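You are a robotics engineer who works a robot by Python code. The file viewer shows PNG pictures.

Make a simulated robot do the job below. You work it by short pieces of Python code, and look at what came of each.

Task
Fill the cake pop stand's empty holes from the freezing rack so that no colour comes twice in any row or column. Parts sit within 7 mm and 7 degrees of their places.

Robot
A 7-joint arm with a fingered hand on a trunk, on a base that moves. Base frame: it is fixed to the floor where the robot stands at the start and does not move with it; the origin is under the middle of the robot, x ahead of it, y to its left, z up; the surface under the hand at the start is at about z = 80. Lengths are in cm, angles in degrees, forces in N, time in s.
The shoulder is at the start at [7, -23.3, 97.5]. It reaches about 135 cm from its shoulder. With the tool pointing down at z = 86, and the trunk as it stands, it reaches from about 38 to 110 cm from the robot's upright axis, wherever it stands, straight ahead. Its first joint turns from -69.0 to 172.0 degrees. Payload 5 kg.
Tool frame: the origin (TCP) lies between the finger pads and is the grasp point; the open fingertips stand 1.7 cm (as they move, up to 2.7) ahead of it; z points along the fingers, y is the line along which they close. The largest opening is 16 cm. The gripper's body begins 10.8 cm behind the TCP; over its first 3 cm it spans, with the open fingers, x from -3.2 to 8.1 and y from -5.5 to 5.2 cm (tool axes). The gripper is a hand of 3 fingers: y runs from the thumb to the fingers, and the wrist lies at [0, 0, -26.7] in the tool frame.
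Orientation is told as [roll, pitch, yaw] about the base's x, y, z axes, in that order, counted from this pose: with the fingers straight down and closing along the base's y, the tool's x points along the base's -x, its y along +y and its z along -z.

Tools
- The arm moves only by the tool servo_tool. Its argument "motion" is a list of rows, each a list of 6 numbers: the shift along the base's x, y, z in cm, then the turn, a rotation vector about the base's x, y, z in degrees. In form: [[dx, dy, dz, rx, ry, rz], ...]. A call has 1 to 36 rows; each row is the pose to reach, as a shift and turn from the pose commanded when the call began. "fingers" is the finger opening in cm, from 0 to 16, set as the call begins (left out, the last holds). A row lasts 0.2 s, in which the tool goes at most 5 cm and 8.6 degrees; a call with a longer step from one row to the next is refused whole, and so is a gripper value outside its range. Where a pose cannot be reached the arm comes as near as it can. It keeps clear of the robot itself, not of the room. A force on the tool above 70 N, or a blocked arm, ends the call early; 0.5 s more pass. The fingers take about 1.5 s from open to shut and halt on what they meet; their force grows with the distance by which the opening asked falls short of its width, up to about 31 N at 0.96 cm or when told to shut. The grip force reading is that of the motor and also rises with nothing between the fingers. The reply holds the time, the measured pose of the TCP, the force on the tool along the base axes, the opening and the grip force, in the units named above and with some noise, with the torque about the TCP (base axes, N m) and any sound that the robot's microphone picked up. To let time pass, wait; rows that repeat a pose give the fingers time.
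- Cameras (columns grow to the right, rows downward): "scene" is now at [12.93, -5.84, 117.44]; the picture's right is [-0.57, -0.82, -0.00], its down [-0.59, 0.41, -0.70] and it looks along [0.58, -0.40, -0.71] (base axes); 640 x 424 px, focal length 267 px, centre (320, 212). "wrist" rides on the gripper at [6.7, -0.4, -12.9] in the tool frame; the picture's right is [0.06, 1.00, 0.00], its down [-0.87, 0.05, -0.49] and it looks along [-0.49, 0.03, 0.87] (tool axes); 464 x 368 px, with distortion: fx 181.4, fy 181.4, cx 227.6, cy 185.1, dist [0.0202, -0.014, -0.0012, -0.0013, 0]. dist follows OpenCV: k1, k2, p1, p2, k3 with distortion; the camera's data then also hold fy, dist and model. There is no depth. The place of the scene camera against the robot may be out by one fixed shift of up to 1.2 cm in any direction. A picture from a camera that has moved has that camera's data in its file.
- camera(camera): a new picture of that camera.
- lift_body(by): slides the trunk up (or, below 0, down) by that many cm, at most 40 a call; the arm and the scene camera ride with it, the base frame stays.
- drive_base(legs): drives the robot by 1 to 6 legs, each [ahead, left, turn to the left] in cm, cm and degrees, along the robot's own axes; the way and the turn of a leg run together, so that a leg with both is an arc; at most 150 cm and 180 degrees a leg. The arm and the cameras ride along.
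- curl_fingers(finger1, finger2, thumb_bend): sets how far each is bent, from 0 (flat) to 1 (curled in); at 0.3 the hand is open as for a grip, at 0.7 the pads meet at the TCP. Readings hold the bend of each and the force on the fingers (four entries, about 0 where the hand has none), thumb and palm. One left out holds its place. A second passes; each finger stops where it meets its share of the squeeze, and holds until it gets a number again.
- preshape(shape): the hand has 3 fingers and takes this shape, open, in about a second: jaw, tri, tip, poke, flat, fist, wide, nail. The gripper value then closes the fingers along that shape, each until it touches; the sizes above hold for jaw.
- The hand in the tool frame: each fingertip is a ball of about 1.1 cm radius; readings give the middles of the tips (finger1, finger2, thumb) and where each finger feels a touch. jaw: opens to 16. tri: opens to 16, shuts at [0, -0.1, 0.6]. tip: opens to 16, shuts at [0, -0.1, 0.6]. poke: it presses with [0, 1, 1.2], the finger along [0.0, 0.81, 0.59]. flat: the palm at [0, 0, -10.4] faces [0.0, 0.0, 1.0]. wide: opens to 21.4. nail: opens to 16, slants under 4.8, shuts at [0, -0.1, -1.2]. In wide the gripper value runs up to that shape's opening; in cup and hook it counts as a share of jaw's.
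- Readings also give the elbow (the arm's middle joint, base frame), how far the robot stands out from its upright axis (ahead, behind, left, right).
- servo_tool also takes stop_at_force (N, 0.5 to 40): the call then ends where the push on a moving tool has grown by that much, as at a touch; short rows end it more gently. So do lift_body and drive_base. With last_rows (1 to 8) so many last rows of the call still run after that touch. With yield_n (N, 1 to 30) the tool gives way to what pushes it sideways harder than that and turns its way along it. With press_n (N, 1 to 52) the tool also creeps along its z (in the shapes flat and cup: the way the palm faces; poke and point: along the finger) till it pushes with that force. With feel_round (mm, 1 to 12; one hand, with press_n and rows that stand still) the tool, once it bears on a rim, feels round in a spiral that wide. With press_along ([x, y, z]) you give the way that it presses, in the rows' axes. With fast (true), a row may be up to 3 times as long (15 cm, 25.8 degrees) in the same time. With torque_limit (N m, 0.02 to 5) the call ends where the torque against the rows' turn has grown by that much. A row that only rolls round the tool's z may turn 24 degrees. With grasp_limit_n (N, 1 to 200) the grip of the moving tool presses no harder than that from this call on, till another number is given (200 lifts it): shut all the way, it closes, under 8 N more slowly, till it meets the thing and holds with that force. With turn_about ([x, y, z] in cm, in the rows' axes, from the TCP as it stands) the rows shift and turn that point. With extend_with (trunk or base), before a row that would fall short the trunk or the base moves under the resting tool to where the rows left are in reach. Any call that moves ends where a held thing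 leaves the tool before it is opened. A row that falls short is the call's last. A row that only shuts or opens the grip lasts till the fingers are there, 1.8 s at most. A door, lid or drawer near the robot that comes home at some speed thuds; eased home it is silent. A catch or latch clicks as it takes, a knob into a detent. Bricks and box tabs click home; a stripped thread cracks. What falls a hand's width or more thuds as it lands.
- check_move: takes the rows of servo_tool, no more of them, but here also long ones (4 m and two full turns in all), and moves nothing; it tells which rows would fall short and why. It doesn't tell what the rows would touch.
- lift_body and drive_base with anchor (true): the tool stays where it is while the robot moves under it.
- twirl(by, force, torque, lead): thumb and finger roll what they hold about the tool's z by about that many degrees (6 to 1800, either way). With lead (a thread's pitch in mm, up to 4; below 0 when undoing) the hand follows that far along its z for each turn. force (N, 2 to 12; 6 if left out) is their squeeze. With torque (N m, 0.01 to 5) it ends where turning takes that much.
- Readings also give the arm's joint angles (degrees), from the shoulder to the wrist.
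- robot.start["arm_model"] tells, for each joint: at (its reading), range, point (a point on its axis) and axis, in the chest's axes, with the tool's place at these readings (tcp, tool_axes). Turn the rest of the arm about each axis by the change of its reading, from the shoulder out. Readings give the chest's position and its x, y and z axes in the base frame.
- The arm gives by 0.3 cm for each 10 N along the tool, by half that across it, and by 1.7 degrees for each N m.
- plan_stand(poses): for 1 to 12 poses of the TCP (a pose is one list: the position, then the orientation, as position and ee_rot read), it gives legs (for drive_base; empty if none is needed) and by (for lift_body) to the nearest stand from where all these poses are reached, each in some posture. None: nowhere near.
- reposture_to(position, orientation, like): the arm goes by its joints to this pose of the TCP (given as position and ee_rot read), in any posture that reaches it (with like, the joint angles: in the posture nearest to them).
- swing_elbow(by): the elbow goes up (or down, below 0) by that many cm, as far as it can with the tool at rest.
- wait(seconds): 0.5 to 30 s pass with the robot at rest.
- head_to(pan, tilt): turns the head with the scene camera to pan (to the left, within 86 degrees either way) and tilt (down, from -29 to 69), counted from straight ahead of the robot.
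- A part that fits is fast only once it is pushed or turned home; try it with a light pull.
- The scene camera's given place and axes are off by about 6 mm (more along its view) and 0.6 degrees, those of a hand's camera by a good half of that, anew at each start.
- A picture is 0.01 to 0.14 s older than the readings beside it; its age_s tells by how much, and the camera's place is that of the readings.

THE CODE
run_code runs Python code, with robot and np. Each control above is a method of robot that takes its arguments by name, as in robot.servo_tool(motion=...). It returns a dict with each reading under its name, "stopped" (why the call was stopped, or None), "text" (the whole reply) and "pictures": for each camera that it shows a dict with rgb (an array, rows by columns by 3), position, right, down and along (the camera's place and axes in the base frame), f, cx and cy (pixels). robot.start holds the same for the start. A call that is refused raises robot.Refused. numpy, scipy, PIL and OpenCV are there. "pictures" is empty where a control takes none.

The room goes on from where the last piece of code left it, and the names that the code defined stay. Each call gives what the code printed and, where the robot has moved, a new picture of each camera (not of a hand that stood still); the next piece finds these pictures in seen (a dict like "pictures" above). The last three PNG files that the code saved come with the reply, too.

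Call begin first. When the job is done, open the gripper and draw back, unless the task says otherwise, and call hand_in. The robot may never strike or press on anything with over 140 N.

Request:
begin()

```text
The code runs in /workdir/runs/start0.
t: 0.0
position: [50.81, -47.14, 114.43]
ee_rot: [0.0, -0.2, 0.0]
ft_force: [-0.5, -0.1, -0.2]
wrist_torque: [0.02, 0.03, 0.0]
opening: 15.98
finger_force: 0.0
shape: jaw
bend: [0.3, 0.3, 0.3]
finger forces: [0.1, 0.0, 0.1, 0.0, 0.1, 0.1]
fingertips: [[1.6, 9.03, 0.73], [-1.54, 8.95, 0.7], [0.02, -9.2, 0.53]]
joint angles: [5.0, 146.9, 14.4, 108.2, -83.7, 59.3, 27.1]
elbow: [6.48, -53.42, 145.29]
trunk travel left (down, up): [-36.5, 57.5]
robot x, y, heading: [0.01, -0.11, 0.2]
stands out: [56.4, 28.0, 28.0, 63.4]
chest position: [0.22, -0.38, 97.35]
chest axes: [[1.0, 0.0, -0.0019], [0.0, 1.0, 0.0045], [0.0019, -0.0045, 1.0]]
head pan, tilt: [-34.6, 45.3]
at 0 s; pictures: scene, wrist
```

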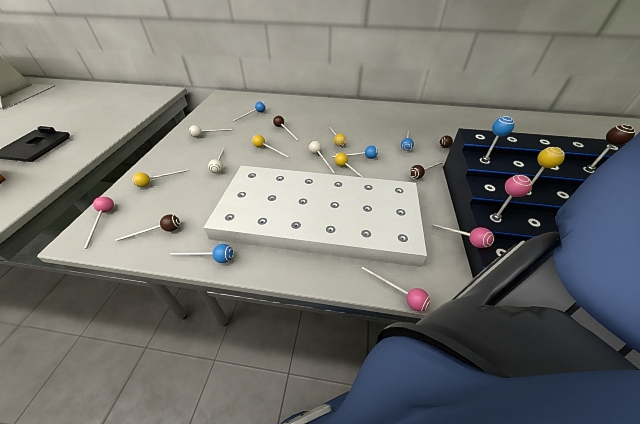

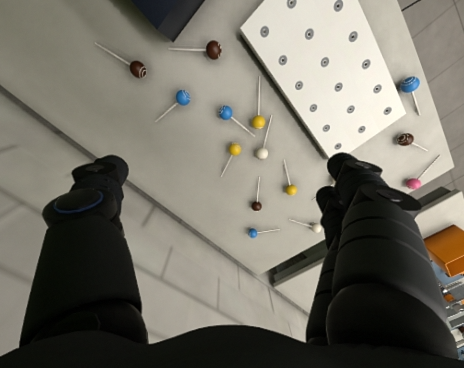

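```python
from PIL import Image
import cv2, json
print(robot.start.keys())
for k,v in robot.start.items():
    if k not in ('pictures','text'): print(k, v)
P=robot.start['pictures']
for c in P:
    print(c, {k:v for k,v in P[c].items() if k!='rgb'})
def up(img,name,s=3,box=None):
    im=Image.fromarray(img)
    if box: im=im.crop(box)
    im=im.resize((int(im.width*s),int(im.height*s)),Image.LANCZOS); im.save(name)
up(P['scene']['rgb'],'s.png',2.5)
up(P['wrist']['rgb'],'w.png',3)
```

```text
dict_keys(['stopped', 'text', 't', 'position', 'ee_rot', 'ft_force', 'wrist_torque', 'opening', 'finger_force', 'shape', 'bend', 'finger forces', 'fingertips', 'joint angles', 'elbow', 'trunk travel left (down, up)', 'robot x, y, heading', 'stands out', 'chest position', 'chest axes', 'head pan, tilt', 'pictures', 'arm_model'])
stopped None
t 0.0
position [50.81, -47.14, 114.43]
ee_rot [0.0, -0.2, 0.0]
ft_force [-0.5, -0.1, -0.2]
wrist_torque [0.02, 0.03, 0.0]
opening 15.98
finger_force 0.0
shape jaw
bend [0.3, 0.3, 0.3]
finger forces [0.1, 0.0, 0.1, 0.0, 0.1, 0.1]
fingertips [[1.6, 9.03, 0.73], [-1.54, 8.95, 0.7], [0.02, -9.2, 0.53]]
joint angles [5.0, 146.9, 14.4, 108.2, -83.7, 59.3, 27.1]
elbow [6.48, -53.42, 145.29]
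trunk travel left (down, up) [-36.5, 57.5]
robot x, y, heading [0.01, -0.11, 0.2]
stands out [56.4, 28.0, 28.0, 63.4]
chest position [0.22, -0.38, 97.35]
chest axes [[1.0, 0.0, -0.0019], [0.0, 1.0, 0.0045], [0.0019, -0.0045, 1.0]]
head pan, tilt [-34.6, 45.3]
arm_model {'at': [5.03, 146.92, 14.37, 108.21, -83.69, 59.27, 27.11], 'range': [[-66.0, 170.0], [-23.0, 147.0], [-147.0, 147.0], [2.0, 144.0], [-84.0, 84.0], [-115.0, 115.0], [-172.0, 172.0]], 'point': [[6.82, -14.09, 0.13], [6.82, -22.89, 0.17], [5.55, -32.02, 14.27], [6.19, -52.54, 48.01], [46.43, -38.63, 49.06], [50.15, -45.87, 44.31], [50.19, -45.9, 38.81]], 'axis': [[0.0, -1.0, 0.0045], [-0.996, -0.0004, -0.0895], [-0.075, -0.542, 0.837], [-0.2945, 0.814, 0.5007], [0.2265, -0.4496, 0.864], [0.8904, 0.4551, 0.0033], [0.007, -0.0064, -1.0]], 'slides': [False, False, False, False, False, False, False], 'tcp': [50.33, -46.04, 17.64], 'tool_axes': [[-1.0, 0.0006, -0.007], [0.0006, 1.0, -0.0064], [0.007, -0.0064, -1.0]]}
scene {'position': array([ 12.93,  -5.84, 117.44]), 'right': array([-0.5677, -0.8232, -0.0026]), 'down': array([-0.5869,  0.407 , -0.6999]), 'along': array([ 0.5773, -0.3958, -0.7142]), 'f': 267.2, 'cx': 320.0, 'cy': 212.0, 'age_s': 0.106}
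wrist {'position': array([ 44.01, -47.48, 127.29]), 'right': array([-0.0611,  0.9981,  0.0034]), 'down': array([0.8677, 0.0514, 0.4944]), 'along': array([ 0.4933,  0.0331, -0.8693]), 'f': 181.4, 'cx': 227.6, 'cy': 185.1, 'fy': 181.4, 'dist': array([ 0.0202, -0.014 , -0.0012, -0.0013,  0.    ]), 'model': 'radial', 'age_s': 0.082}
at 0 s; pictures: s.png, w.png
```

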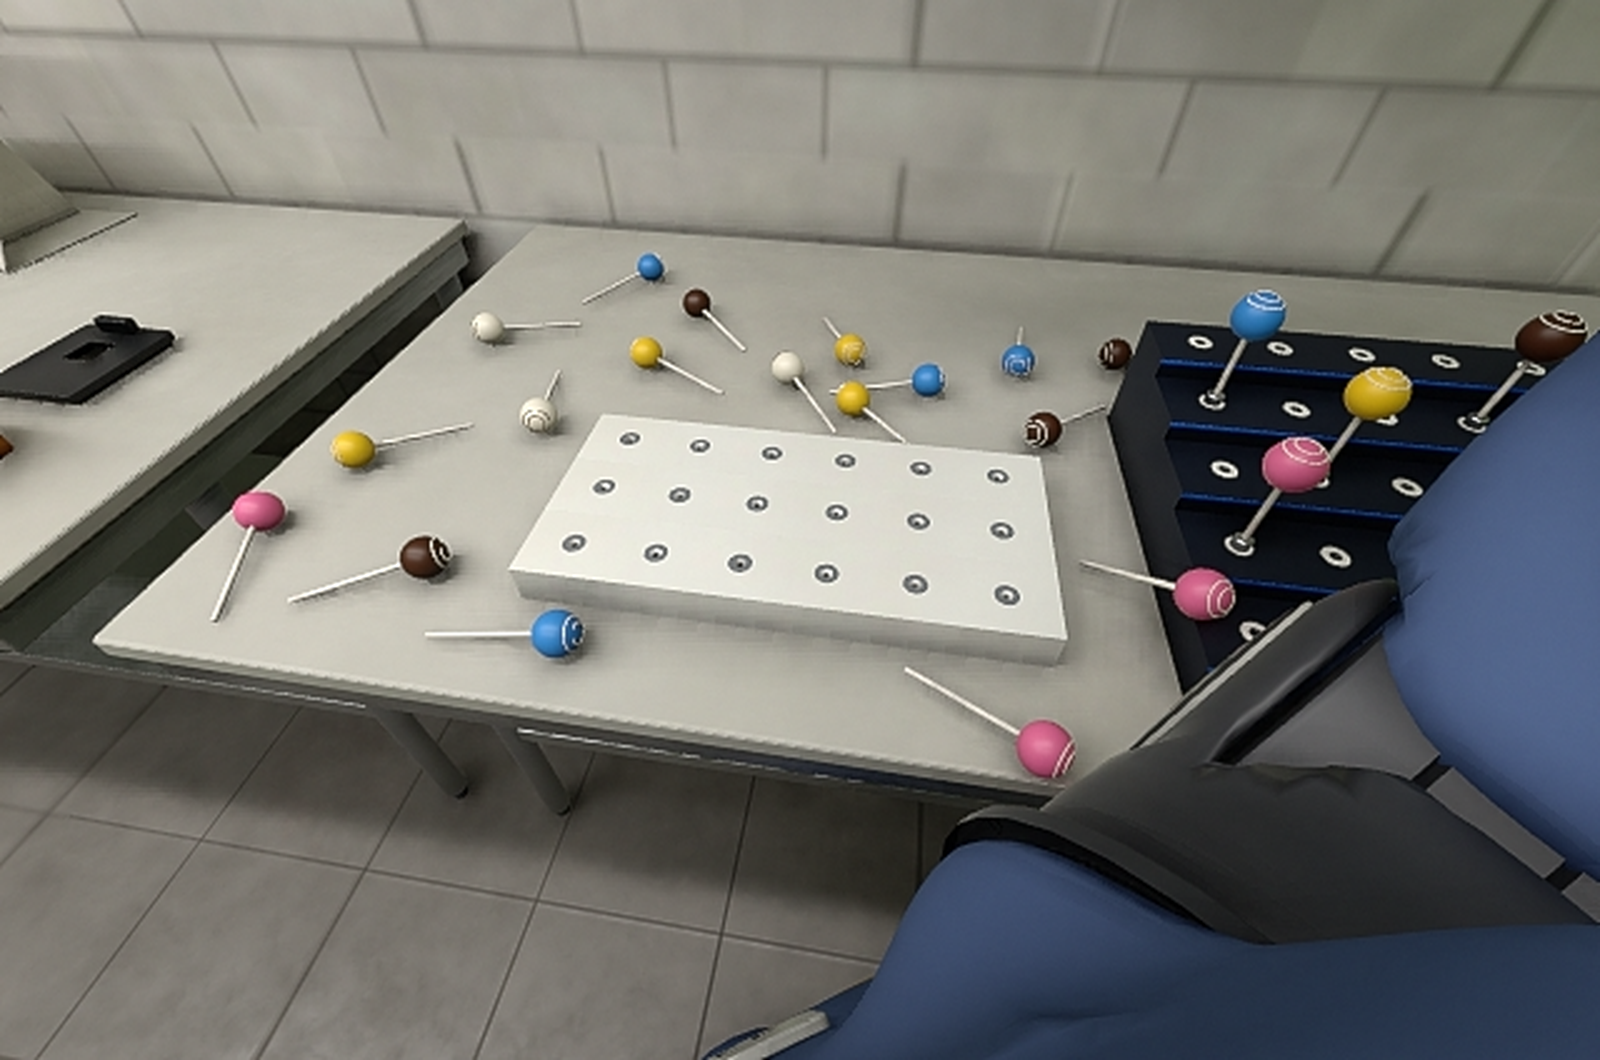

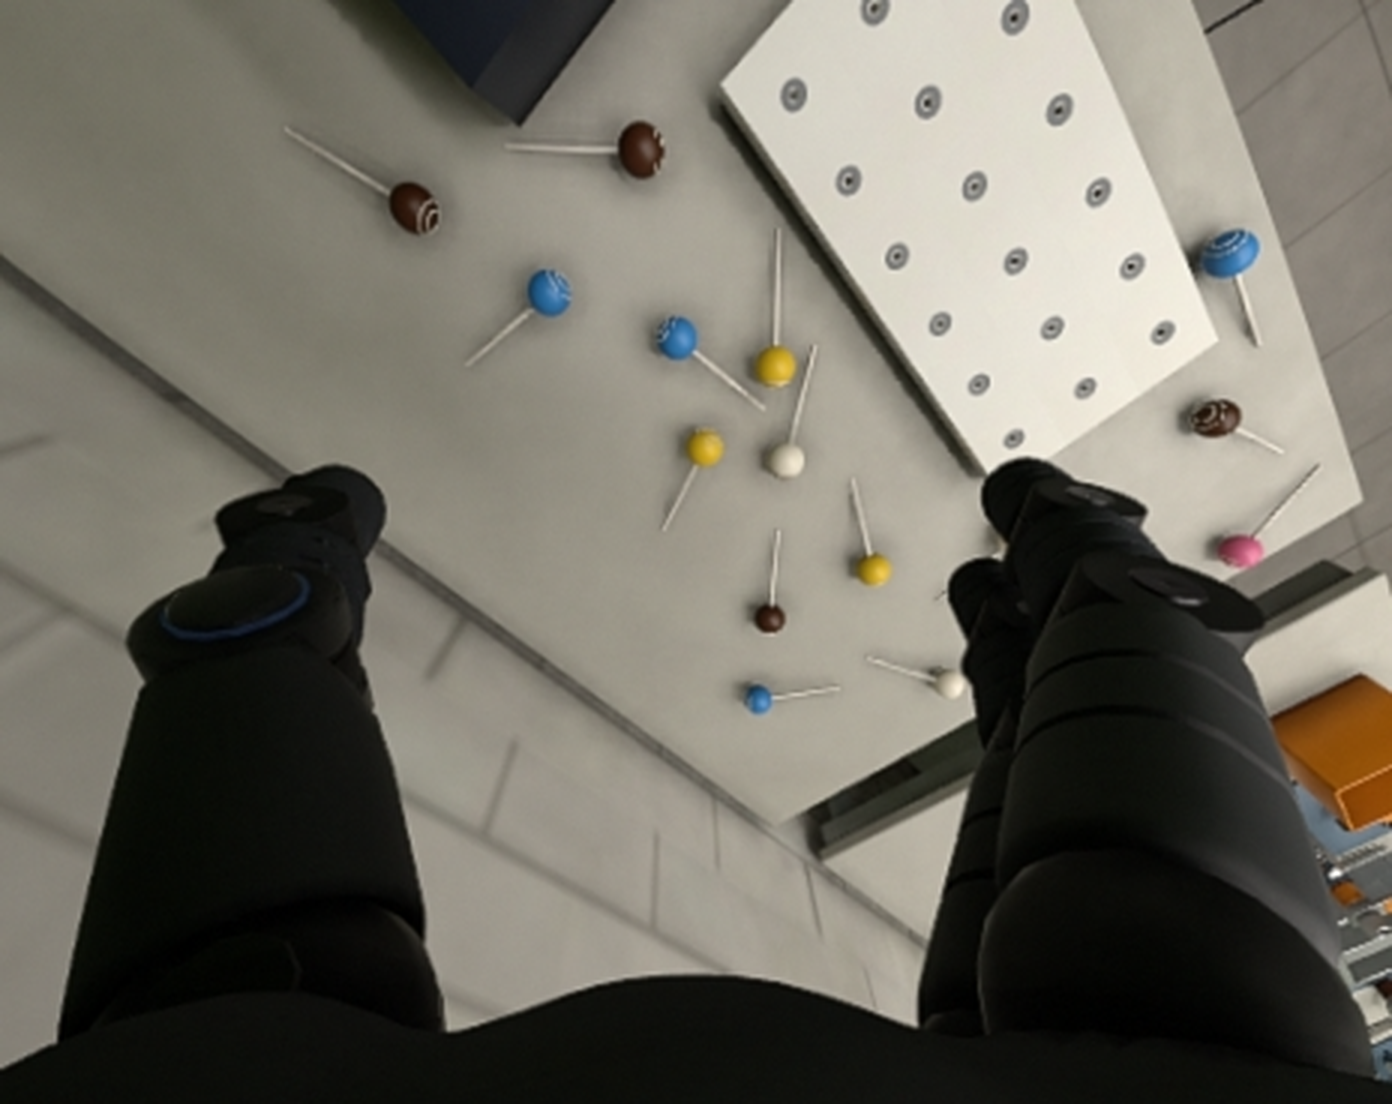

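```python
import time
from scipy.spatial.transform import Rotation as Rot
np.set_printoptions(precision=2,suppress=True,linewidth=160)
def Kd(p):
    K=np.array([[p['f'],0,p['cx']],[0,p.get('fy',p['f']),p['cy']],[0,0,1.]])
    return K,np.array(p.get('dist',np.zeros(5)),float)
def camR(p): return np.array([p['right'],p['down'],p['along']],float).T
def ray(p,uv):
    K,d=Kd(p)
    n=cv2.undistortPoints(np.array(uv,float).reshape(-1,1,2),K,d).reshape(-1,2)
    v=np.c_[n,np.ones(len(n))]@camR(p).T
    v/=np.linalg.norm(v,axis=1)[:,None]
    return v if np.ndim(uv)>1 else v[0]
def onz(p,uv,z):
    v=ray(p,uv); o=np.array(p['position'],float)
    t=(z-o[2])/v[...,2]
    return o+v*t[...,None] if np.ndim(uv)>1 else o+v*t
def proj(p,X):
    K,d=Kd(p); X=np.array(X,float)
    Y=(X.reshape(-1,3)-p['position'])@camR(p)
    uv,_=cv2.projectPoints(Y.reshape(-1,1,3),np.zeros(3),np.zeros(3),K,d)
    uv=uv.reshape(-1,2)
    return uv if X.ndim>1 else uv[0]
def tri(obs):
    A=np.zeros((3,3));b=np.zeros(3)
    for p,uv in obs:
        v=ray(p,uv);M=np.eye(3)-np.outer(v,v);A+=M;b+=M@p['position']
    X=np.linalg.solve(A,b)
    return X,[np.round(proj(p,X)-uv,1) for p,uv in obs]
S=P['scene'];W=P['wrist']
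for n,uv in dict(tabFL=(95,640),tabBL=(535,226),tabF=(1040,795),tabB=(1500,290),rackFL=(520,595),rackFR=(1058,664),standBL=(1110,420),standF=(1182,690)).items():
    print(n,onz(S,np.array(uv)/2.5,80))
for n,a,b in [('blue',(650,267),(758,699)),('brown',(697,302),(770,618)),('yel',(645,353),(873,569)),('wh',(787,367),(786,461)),('yel',(853,398),(775,366)),('blue',(1018,360),(550,292)),('br',(1043,429),(641,149)),('blue',(557,634),(1228,252)),('rackBR',(1040,457),(722,84)),('rackFL',(510,568),(1217,340)),('tabFL',(95,640),(1362,498)),('tabBL',(535,226),(778,823))]:
    print(n,tri([(S,np.array(a)/2.5),(W,np.array(b)/3)]))
```

```text
tabFL [61.83 18.62 80.  ]
tabBL [114.4  -29.98  80.  ]
tabF [ 18.23 -25.83  80.  ]
tabB [  28.48 -118.83   80.  ]
rackFL [49.26 -6.37 80.  ]
rackFR [ 23.45 -33.5   80.  ]
standBL [ 38.54 -58.54  80.  ]
standF [ 17.68 -38.44  80.  ]
blue (array([ 88.2 , -35.93,  81.94]), [array([0.8, 0.7]), array([0.5, 0.8])])
brown (array([ 76.77, -36.19,  82.13]), [array([0.9, 0.7]), array([0.6, 0.8])])
yel (array([ 70.48, -26.91,  81.97]), [array([1.2, 0.8]), array([0.7, 0.9])])
wh (array([ 60.03, -37.1 ,  82.11]), [array([1.4, 0.7]), array([0.8, 1.2])])
yel (array([ 52.25, -39.21,  82.12]), [array([1.7, 0.6]), array([0.9, 1.5])])
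blue (array([ 48.13, -56.67,  82.15]), [array([2.1, 0.2]), array([1.5, 2.1])])
br (array([ 39.19, -50.09,  82.13]), [array([2.6, 0.2]), array([1.5, 2.8])])
blue (array([42.24, -7.44, 82.24]), [array([1.9, 0.9]), array([0.9, 1.1])])
rackBR (array([ 35.77, -45.15,  83.62]), [array([2.4, 0.2]), array([1.2, 2.7])])
rackFL (array([47.94, -6.64, 83.85]), [array([1.2, 0.6]), array([0.7, 0.7])])
tabFL (array([60.69, 18.  , 80.71]), [array([1.1, 0.5]), array([0.5, 0.4])])
tabBL (array([112.65, -29.76,  80.34]), [array([0.8, 0.8]), array([0.4, 0.8])])
at 0 s; pictures: none, as the robot has not moved
```

```python
r=robot.lift_body(by=25); print(r['text'])
pics=[]
for pan,tilt in [(-80,50),(-45,60),(30,40)]:
    r=robot.head_to(pan=pan,tilt=tilt); 
    p=r['pictures'].get('scene') or robot.camera(camera='scene')['pictures']['scene']
    pics.append(p); up(p['rgb'],f'h{len(pics)}.png',2)
print(r['text'])
```

```text
t: 3.6
position: [50.77, -46.99, 139.32]
ee_rot: [0.1, -0.1, 0.0]
ft_force: [-0.5, 0.1, -0.3]
wrist_torque: [-0.02, 0.0, -0.02]
opening: 15.98
finger_force: 0.1
shape: jaw
bend: [0.3, 0.3, 0.3]
finger forces: [0.0, 0.0, 0.1, 0.1, 0.1, 0.0]
fingertips: [[1.6, 9.03, 0.73], [-1.54, 8.95, 0.7], [0.02, -9.2, 0.53]]
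joint angles: [5.1, 147.1, 14.3, 108.1, -83.8, 59.5, 27.0]
elbow: [6.33, -52.98, 170.31]
trunk travel left (down, up): [-61.5, 32.5]
robot x, y, heading: [0.01, -0.11, 0.2]
stands out: [56.4, 28.0, 28.0, 63.4]
chest position: [0.32, -0.61, 122.19]
chest axes: [[1.0, 0.0, -0.0019], [0.0, 1.0, 0.0046], [0.0019, -0.0046, 1.0]]
head pan, tilt: [-34.6, 45.3]
t: 8.4
position: [50.76, -46.98, 139.37]
ee_rot: [0.1, -0.1, 0.0]
ft_force: [-0.2, 0.0, -0.9]
wrist_torque: [-0.02, 0.01, 0.0]
opening: 15.98
finger_force: 0.1
shape: jaw
bend: [0.3, 0.3, 0.3]
finger forces: [0.0, 0.0, 0.0, 0.0, 0.0, 0.1]
fingertips: [[1.6, 9.03, 0.73], [-1.54, 8.95, 0.7], [0.02, -9.2, 0.53]]
joint angles: [5.1, 147.1, 14.3, 108.1, -83.8, 59.5, 26.9]
elbow: [6.61, -53.2, 170.13]
trunk travel left (down, up): [-61.5, 32.5]
robot x, y, heading: [0.01, -0.11, 0.2]
stands out: [56.4, 28.0, 28.0, 63.4]
chest position: [0.31, -0.6, 122.2]
chest axes: [[1.0, 0.0, -0.0019], [0.0, 1.0, 0.0045], [0.0019, -0.0045, 1.0]]
head pan, tilt: [30.0, 40.0]
at 8 s; pictures: scene, wrist, h1.png, h2.png, h3.png
```

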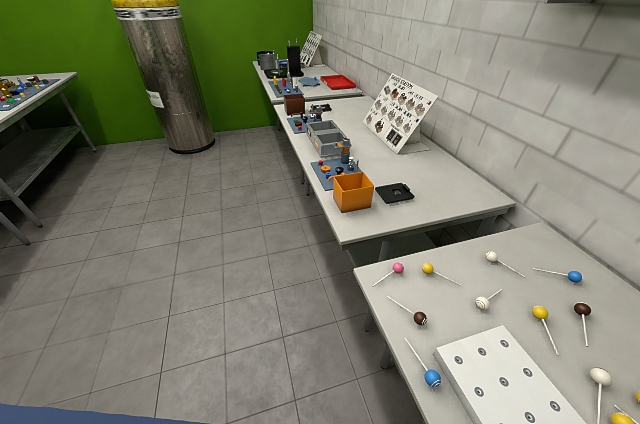

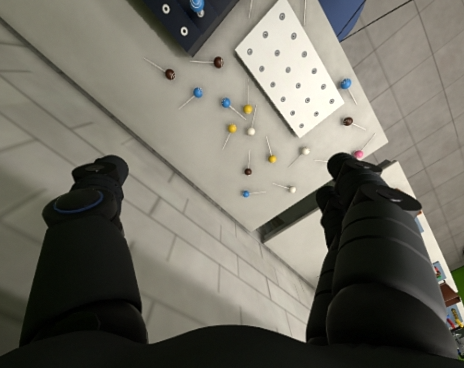

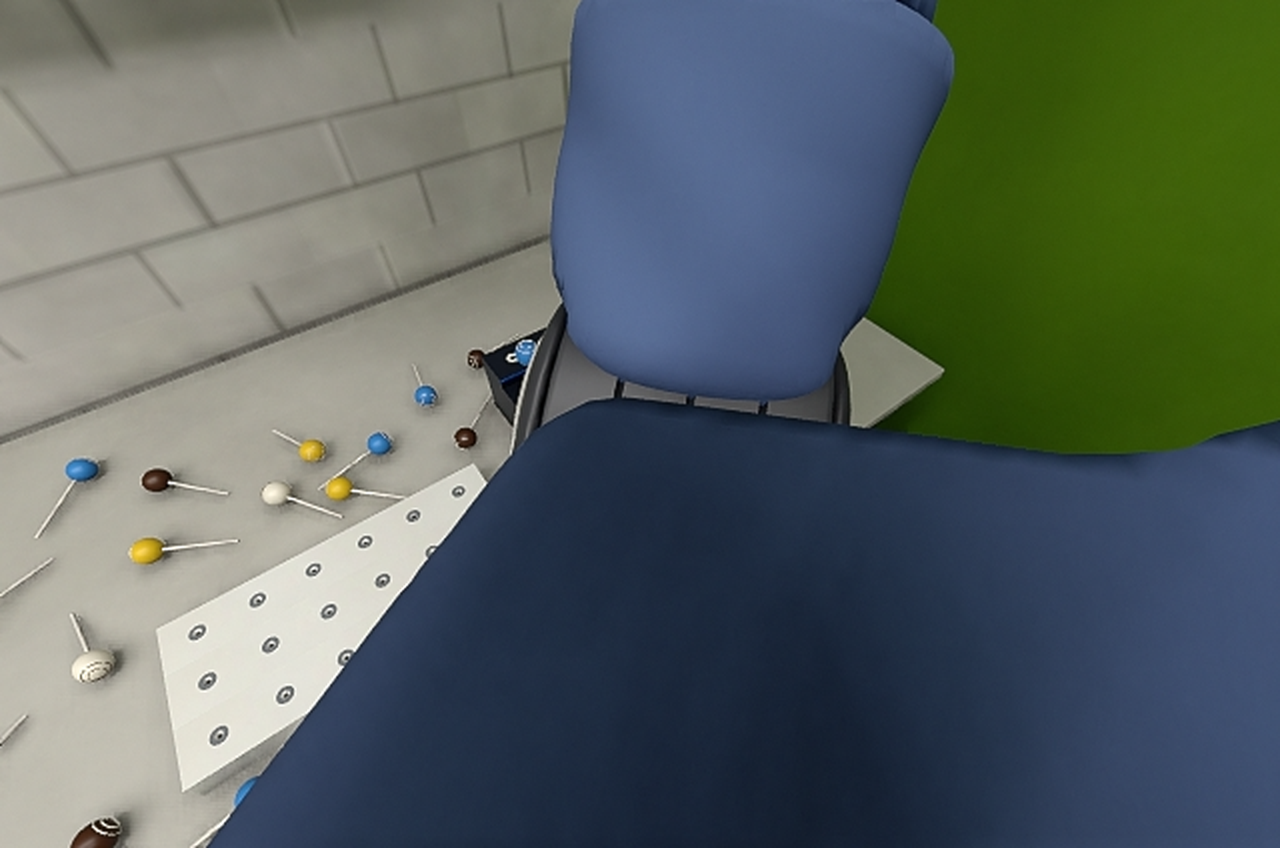

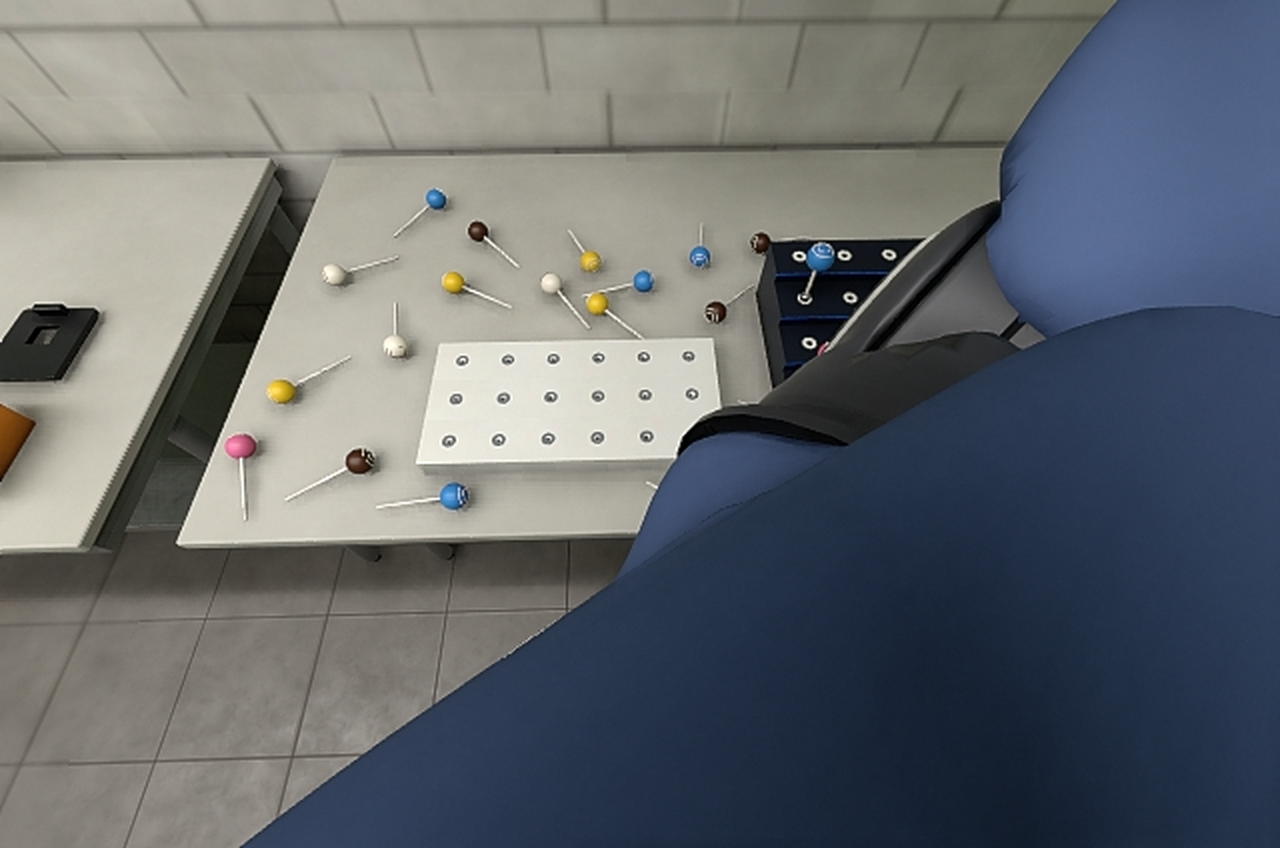

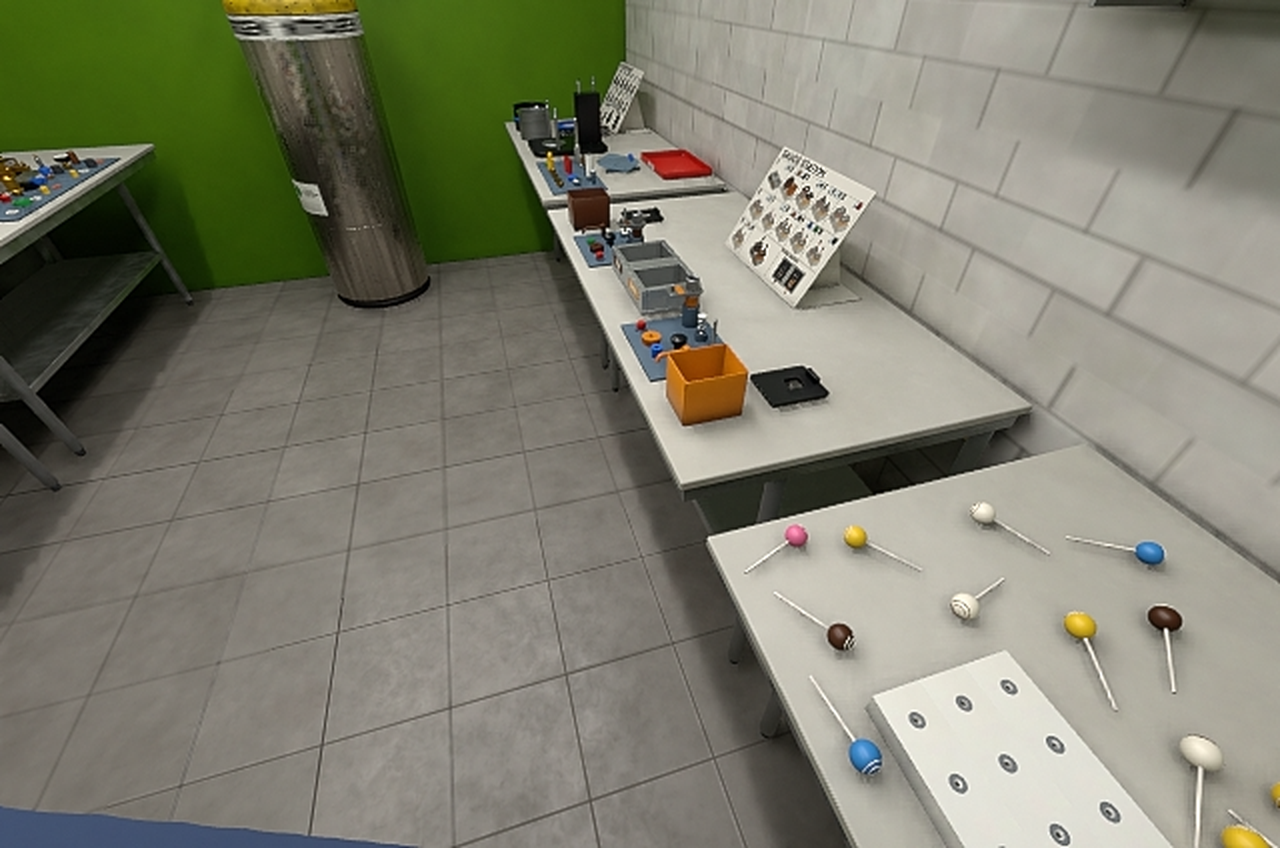

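```python
for i,(pan,tilt) in enumerate([(-20,0),(86,40),(-86,0)]):
    r=robot.head_to(pan=pan,tilt=tilt); 
    p=r['pictures'].get('scene') or robot.camera(camera='scene')['pictures']['scene']
    pics.append(p); up(p['rgb'],f'h{i}.png',1.5)
print(r['pictures'].keys())
for p in pics: print(p['position'])
```

```text
dict_keys([])
[  6.81  -9.36 141.54]
[ 10.6   -5.99 140.12]
[ 13.82   4.29 143.22]
[ 15.43  -4.36 150.69]
[  5.97   9.21 143.27]
[  6.04 -11.44 150.68]
at 15 s; pictures: scene, wrist, h0.png, h1.png, h2.png
```

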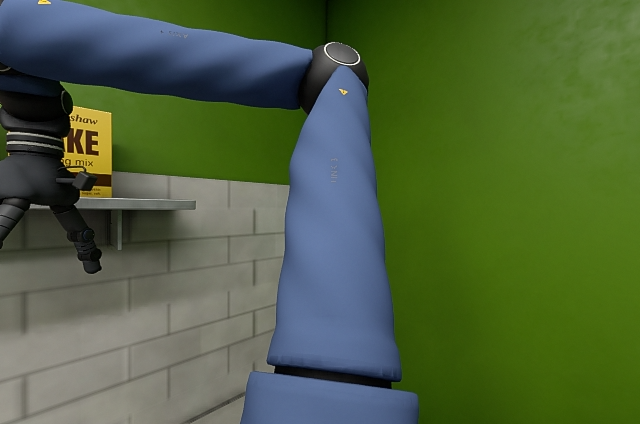

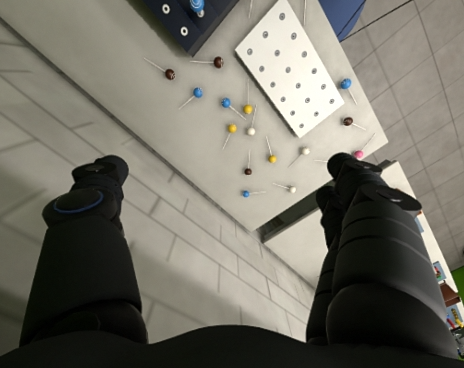

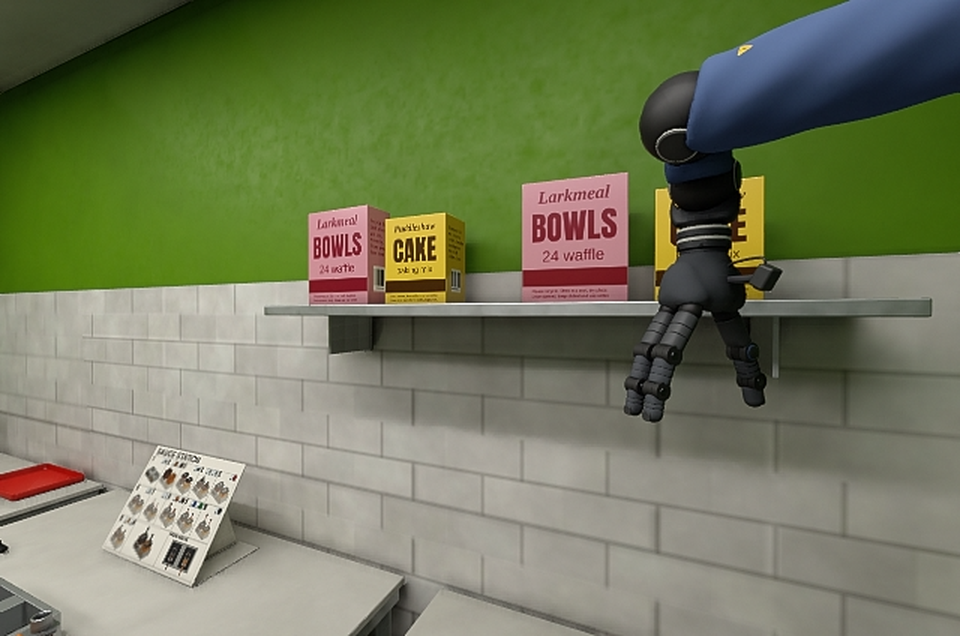

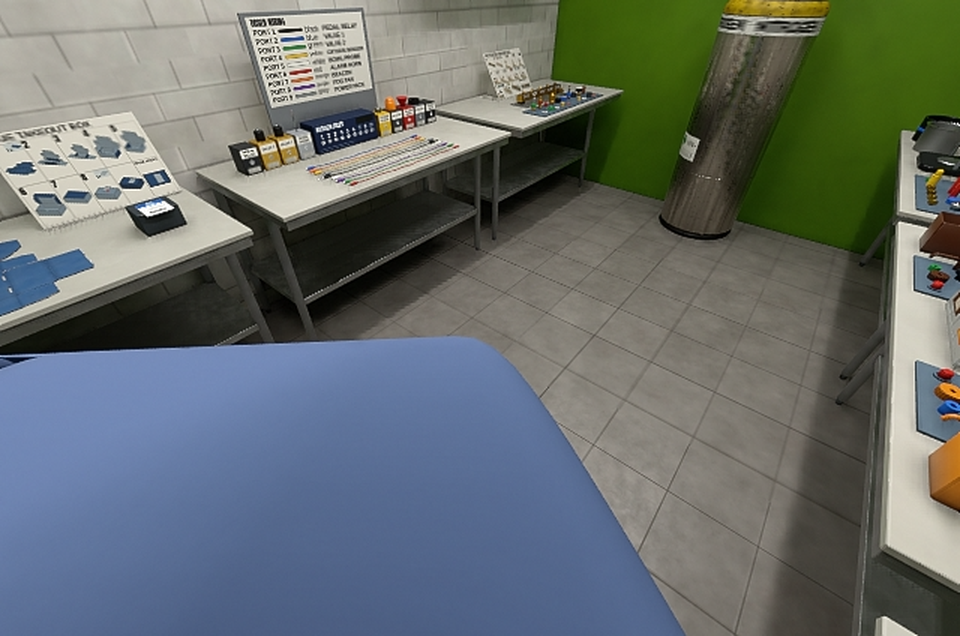

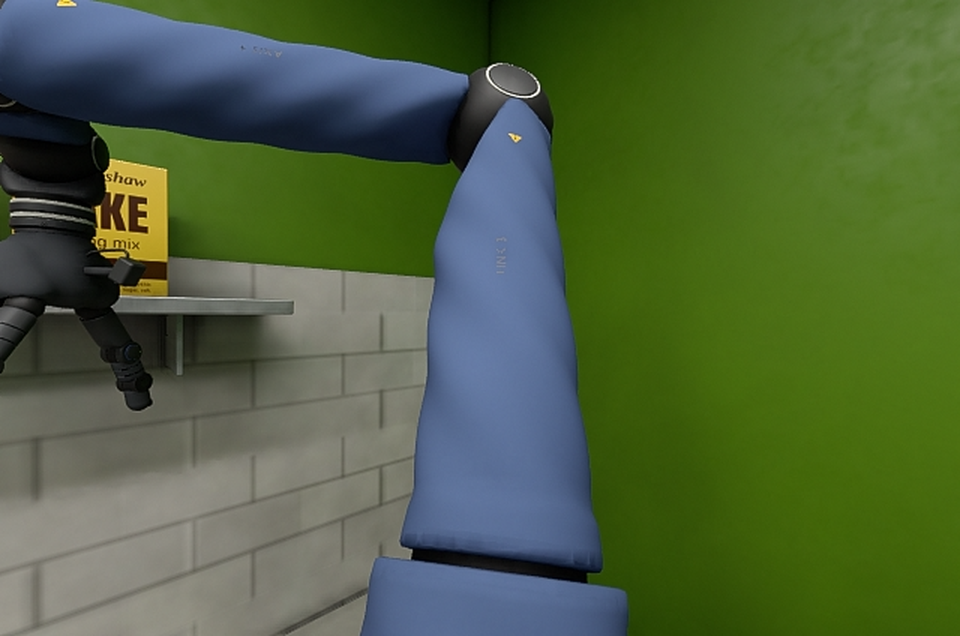

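```python
AM=robot.start['arm_model']
Q0=np.array(AM['at']);QR=np.array(AM['range']);PT=np.array(AM['point']);AX=np.array(AM['axis']);AX/=np.linalg.norm(AX,axis=1)[:,None]
TCP0=np.array(AM['tcp']);TA0=np.array(AM['tool_axes']).T
u_,s_,vt_=np.linalg.svd(TA0);TA0=u_@vt_
def rodr(a,t):
    x,y,z=a;c=np.cos(t);s=np.sin(t);C=1-c
    return np.array([[c+x*x*C,x*y*C-z*s,x*z*C+y*s],[y*x*C+z*s,c+y*y*C,y*z*C-x*s],[z*x*C-y*s,z*y*C+x*s,c+z*z*C]])
def fk(q):
    R=np.eye(3);t=np.zeros(3);pts=np.zeros((7,3));axs=np.zeros((7,3))
    for i in range(7):
        pts[i]=R@PT[i]+t;axs[i]=R@AX[i]
        Ri=rodr(AX[i],np.radians(q[i]-Q0[i]))
        t=t+R@(PT[i]-Ri@PT[i]);R=R@Ri
    return R@TCP0+t,R@TA0,pts,axs
R_DOWN=np.diag([-1.,1,-1])
def eul2R(e): return Rot.from_euler('xyz',e,degrees=True).as_matrix()@R_DOWN
def R2eul(R): return Rot.from_matrix(R@R_DOWN.T).as_euler('xyz',degrees=True)
def chest(r): return np.array(r['chest position']),np.array(r['chest axes']).T
p_,R_,pts,axs=fk(r['joint angles']);c,C=chest(r)
print(c+C@p_,R2eul(C@R_),r['position'],r['ee_rot'],c+C@pts[3],r['elbow'])
p_,R_,pts,axs=fk(np.zeros(7));print(p_,'\n',R_,'\n',pts,'\n',axs)
# room features
p=pics[3]
for n,uv in dict(shL=(265,308),shR=(932,300)).items(): print(n,ray(p,np.array(uv)/1.5),p['position'])
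print(tri([(pics[3],np.array((932,300))/1.5),(pics[5],np.array((293,300))/1.5)]))
print(tri([(pics[3],np.array((265,315))/1.5),(pics[2],np.array((1093,5))/2)]))
print('tab FR',onz(pics[0],np.array((943,371))/2,80))
print('opp tables',onz(pics[4],np.array((253,232))/1.5,80),onz(pics[4],np.array((511,133))/1.5,80),onz(pics[4],np.array((0,315))/1.5,80))
print('green wall floor',onz(pics[0],np.array((905,432))/2,0))
```

```text
[ 50.6  -46.67 139.7 ] [-0.07 -0.26 -0.05] [50.76, -46.97, 139.37] [0.1, -0.1, 0.0] [  6.53 -53.21 170.05] [6.61, -53.2, 170.13]
[   7.06  -23.5  -134.51] 
 [[-0.  1.  0.]
 [ 1.  0. -0.]
 [-0.  0. -1.]] 
 [[   6.82  -14.09    0.13]
 [   6.82  -22.89    0.17]
 [   6.84  -22.97  -16.68]
 [  10.68  -23.15  -55.98]
 [   6.99  -23.34  -98.41]
 [   7.02  -23.38 -107.84]
 [   7.03  -23.41 -113.34]] 
 [[ 0. -1.  0.]
 [-1. -0. -0.]
 [ 0. -0. -1.]
 [ 0. -1.  0.]
 [-1.  0. -0.]
 [ 0. -1.  0.]
 [ 0. -0. -1.]]
shL [0.99 0.14 0.02] [ 15.43  -4.36 150.69]
shR [ 0.37 -0.93  0.02] [ 15.43  -4.36 150.69]
(array([ 48.31, -87.49, 153.29]), [array([ 0.3, -2. ]), array([-0.1,  1.5])])
(array([ 49.21,   1.27, 146.5 ]), [array([-7.1, 38.9]), array([ 42.4, -73.1])])
tab FR [-31.1  -79.52  80.  ]
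opp tables [-61.18 135.5   80.  ] [ 39.72 244.12  80.  ] [-108.51   95.13   80.  ]
green wall floor [ -62.26 -137.6     0.  ]
at 15 s; pictures: none, as the robot has not moved
```

```python
r=robot.drive_base(legs=[[-14.2,14,0],[0,0,-44.8]]);print(r['text'])
r=robot.head_to(pan=-20,tilt=45)
S1=robot.camera(camera='scene')['pictures']['scene'];W1=robot.camera(camera='wrist')['pictures']['wrist']
up(S1['rgb'],'s.png',2.5);up(W1['rgb'],'w.png',3)
```

```text
t: 18.9
position: [-11.04, -55.13, 139.39]
ee_rot: [0.1, -0.2, -44.6]
ft_force: [-0.8, -0.4, -0.4]
wrist_torque: [0.0, 0.01, 0.0]
opening: 15.99
finger_force: 0.1
shape: jaw
bend: [0.3, 0.3, 0.3]
finger forces: [0.0, 0.1, 0.1, 0.0, 0.0, 0.0]
fingertips: [[1.49, 8.98, 0.53], [-1.45, 8.98, 0.62], [0.02, -9.2, 0.53]]
joint angles: [5.0, 147.1, 14.4, 108.0, -83.8, 59.5, 26.9]
elbow: [-47.01, -28.45, 170.01]
trunk travel left (down, up): [-61.3, 32.7]
robot x, y, heading: [-14.19, 14.09, -44.9]
stands out: [56.5, 28.0, 28.0, 63.3]
chest position: [-14.22, 13.45, 122.32]
chest axes: [[0.7124, -0.7018, -0.0022], [0.7018, 0.7124, 0.0044], [-0.0015, -0.0047, 1.0]]
head pan, tilt: [-86.0, 0.0]
at 21 s; pictures: scene, wrist, s.png, w.png
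```

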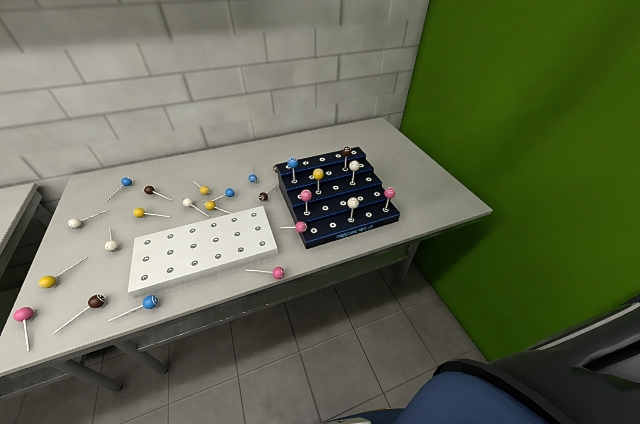

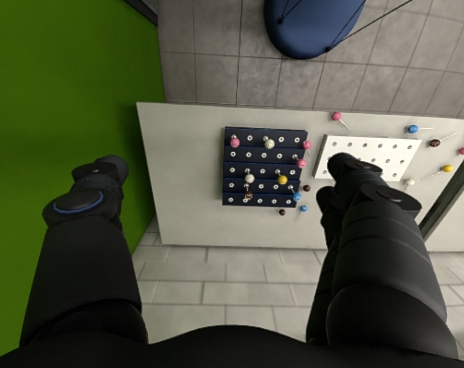

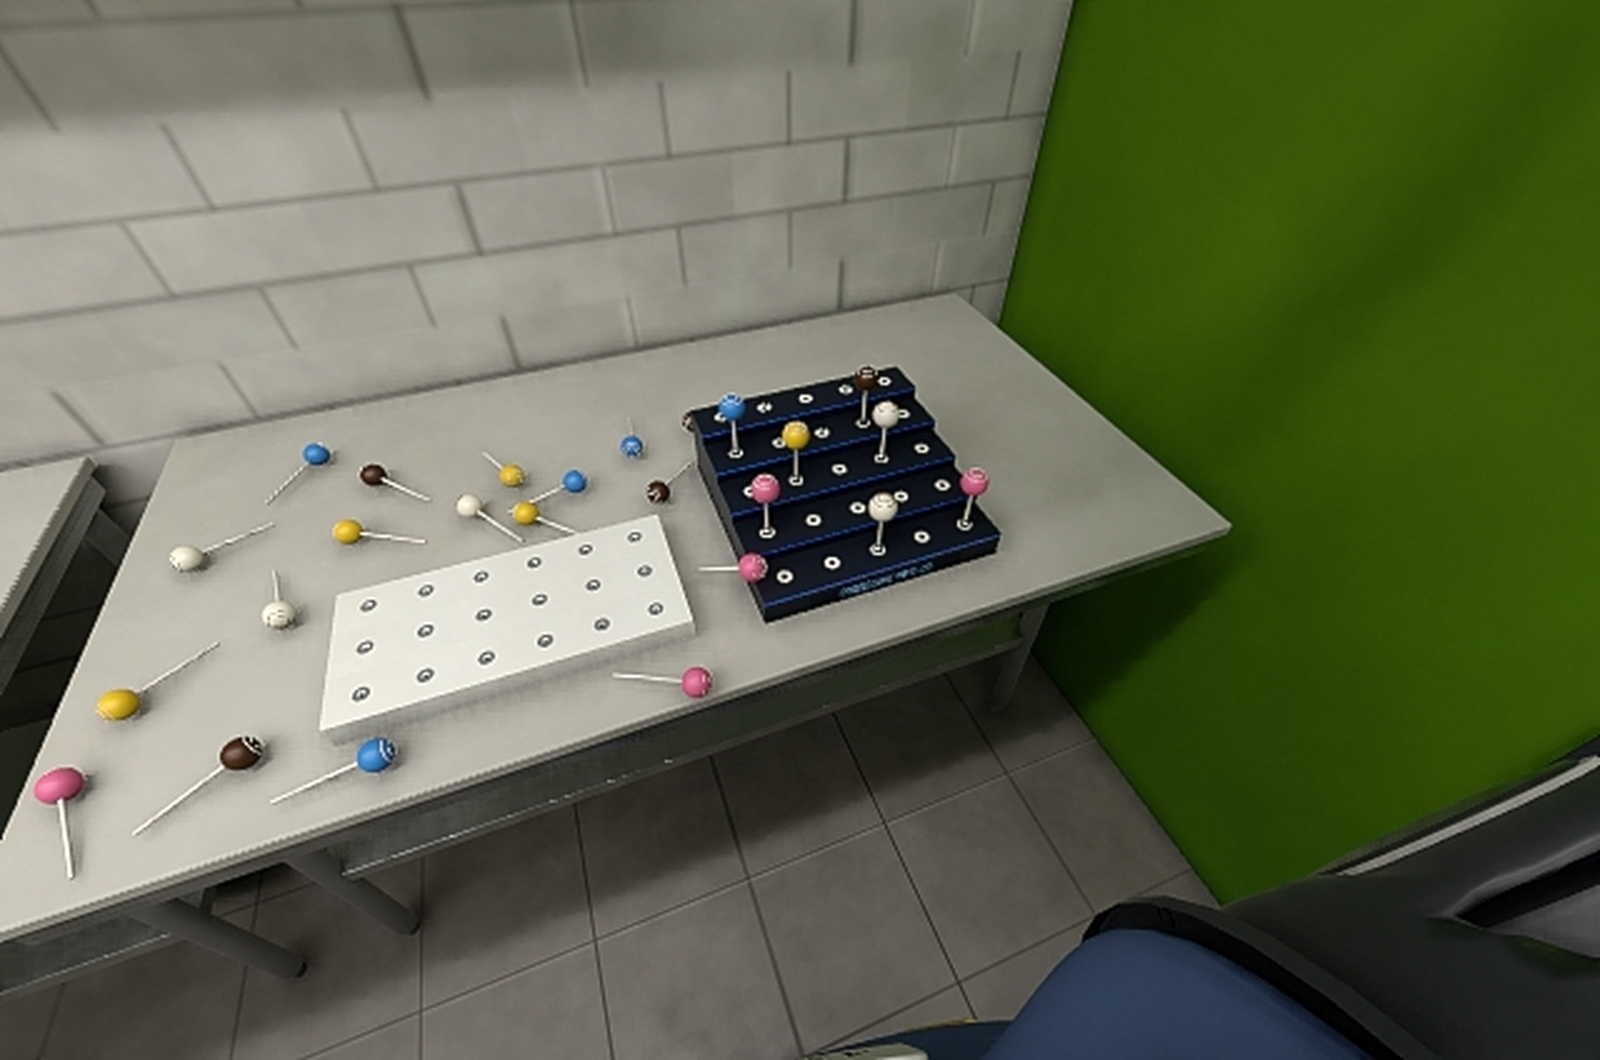

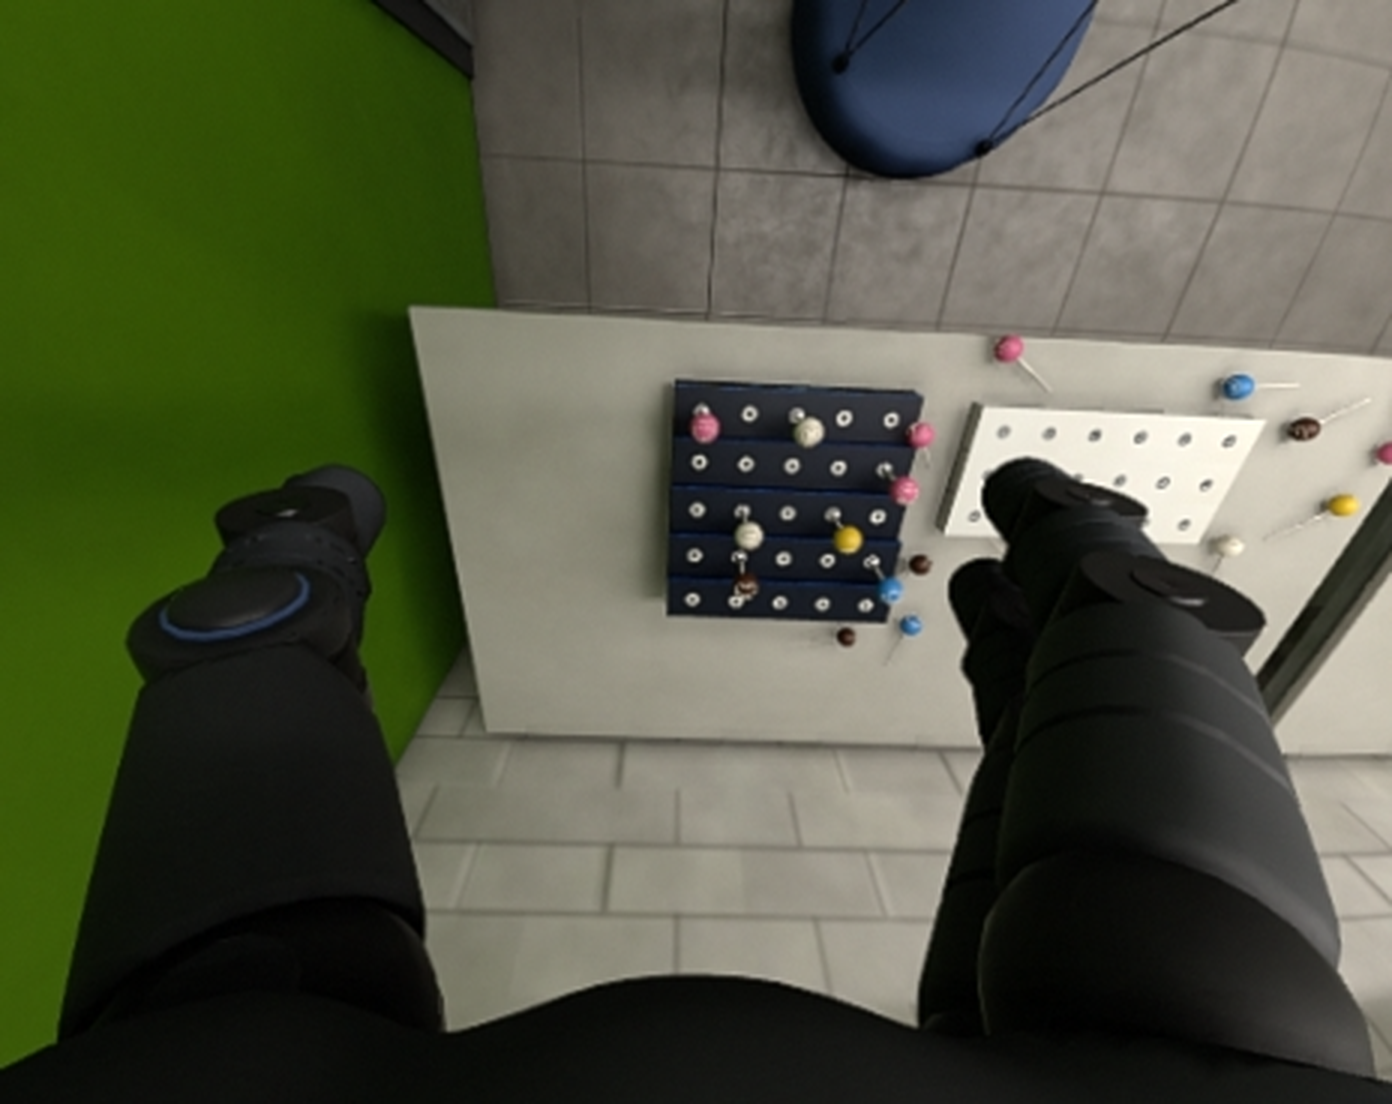

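```python
TH=-44.6
RT=Rot.from_euler('z',TH,degrees=True).as_matrix()   # table frame -> base frame
def toT(X): return np.array(X)@RT
def toB(X): return np.array(X)@RT.T
print('green wall',toT(onz(W1,np.array([(475,80),(495,300),(470,650)])/3,0)),toT(onz(S1,np.array([(1222,900),(1050,680)])/2.5,0)))
for n,a,b in [('tabFR',(1231,524),(411,308)),('tabBR',(955,294),(486,731)),('r0c0',(785,576),(891,420)),('r0c1',(832,562),(844,417)),('r0c3',(922,537),(749,413)),('r1c1',(813,520),(838,467)),('r1c4',(942,485),(699,462)),('r2c2',(839,469),(788,513)),('r2c4',(922,448),(697,509)),('r3c2',(822,433),(783,558)),('r4c2',(806,398),(780,602)),('r4c4',(884,381),(693,599)),
   ('pink04',(974,481),(705,428)),('white02',(882,506),(808,431)),('pink10',(765,488),(905,490)),('yel21',(796,435),(848,540)),('wh23',(886,414),(748,535)),('blue30',(732,407),(890,589)),('br33',(866,377),(746,585)),('pinkL',(753,567),(921,435)),('pinkL2',(697,682),(1008,349))]:
    X,e=tri([(S1,np.array(a)/2.5),(W1,np.array(b)/3)]);print(n,toT(X),e)
up(S1['rgb'],'s.png',7,(250,130,420,270))
```

```text
green wall [[  -3.14  -93.18    0.  ]
 [  39.52  -93.61    0.  ]
 [ 153.99 -114.68    0.  ]] [[  4.5  -93.86   0.  ]
 [ 57.6  -91.54   0.  ]]
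tabFR [ 33.48 -79.15  80.06] [array([2.1, 0.6]), array([1.4, 1.6])]
tabBR [107.72 -79.49  78.17] [array([0.8, 0.6]), array([0.5, 0.8])]
r0c0 [ 42.03 -19.48  83.89] [array([1.2, 0.9]), array([0.6, 0.9])]
r0c1 [ 42.1  -25.43  83.88] [array([1.4, 1.1]), array([0.7, 1.2])]
r0c3 [ 42.42 -37.47  83.55] [array([1.5, 0.9]), array([0.7, 1.2])]
r1c1 [ 48.21 -25.3   85.25] [array([1.2, 1. ]), array([0.7, 1. ])]
r1c4 [ 48.75 -43.38  85.02] [array([1.3, 0.9]), array([0.7, 1.1])]
r2c2 [ 54.39 -31.15  86.81] [array([1.1, 0.8]), array([0.6, 0.9])]
r2c4 [ 54.63 -43.25  86.76] [array([1.2, 0.8]), array([0.7, 1. ])]
r3c2 [ 60.46 -31.12  88.27] [array([1. , 0.8]), array([0.6, 0.9])]
r4c2 [ 66.38 -30.97  90.12] [array([0.8, 0.7]), array([0.5, 0.7])]
r4c4 [ 66.85 -43.    89.85] [array([0.9, 0.7]), array([0.5, 0.8])]
pink04 [ 42.58 -43.33  90.75] [array([1.6, 0.9]), array([0.8, 1.3])]
white02 [ 42.24 -31.38  90.8 ] [array([1.7, 1.2]), array([0.9, 1.4])]
pink10 [ 47.87 -19.26  92.63] [array([1. , 0.9]), array([0.6, 0.9])]
yel21 [ 54.13 -25.14  94.05] [array([0.8, 0.7]), array([0.5, 0.7])]
wh23 [ 54.49 -37.22  93.77] [array([1.2, 1. ]), array([0.7, 1.1])]
blue30 [ 59.83 -19.05  95.73] [array([0.9, 0.9]), array([0.6, 0.8])]
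br33 [ 60.47 -36.97  95.58] [array([1. , 0.8]), array([0.6, 0.9])]
pinkL [ 43.16 -16.01  85.65] [array([1. , 0.8]), array([0.5, 0.8])]
pinkL2 [33.05 -6.66 81.97] [array([1.2, 1. ]), array([0.6, 0.9])]
at 21 s; pictures: s.png
```

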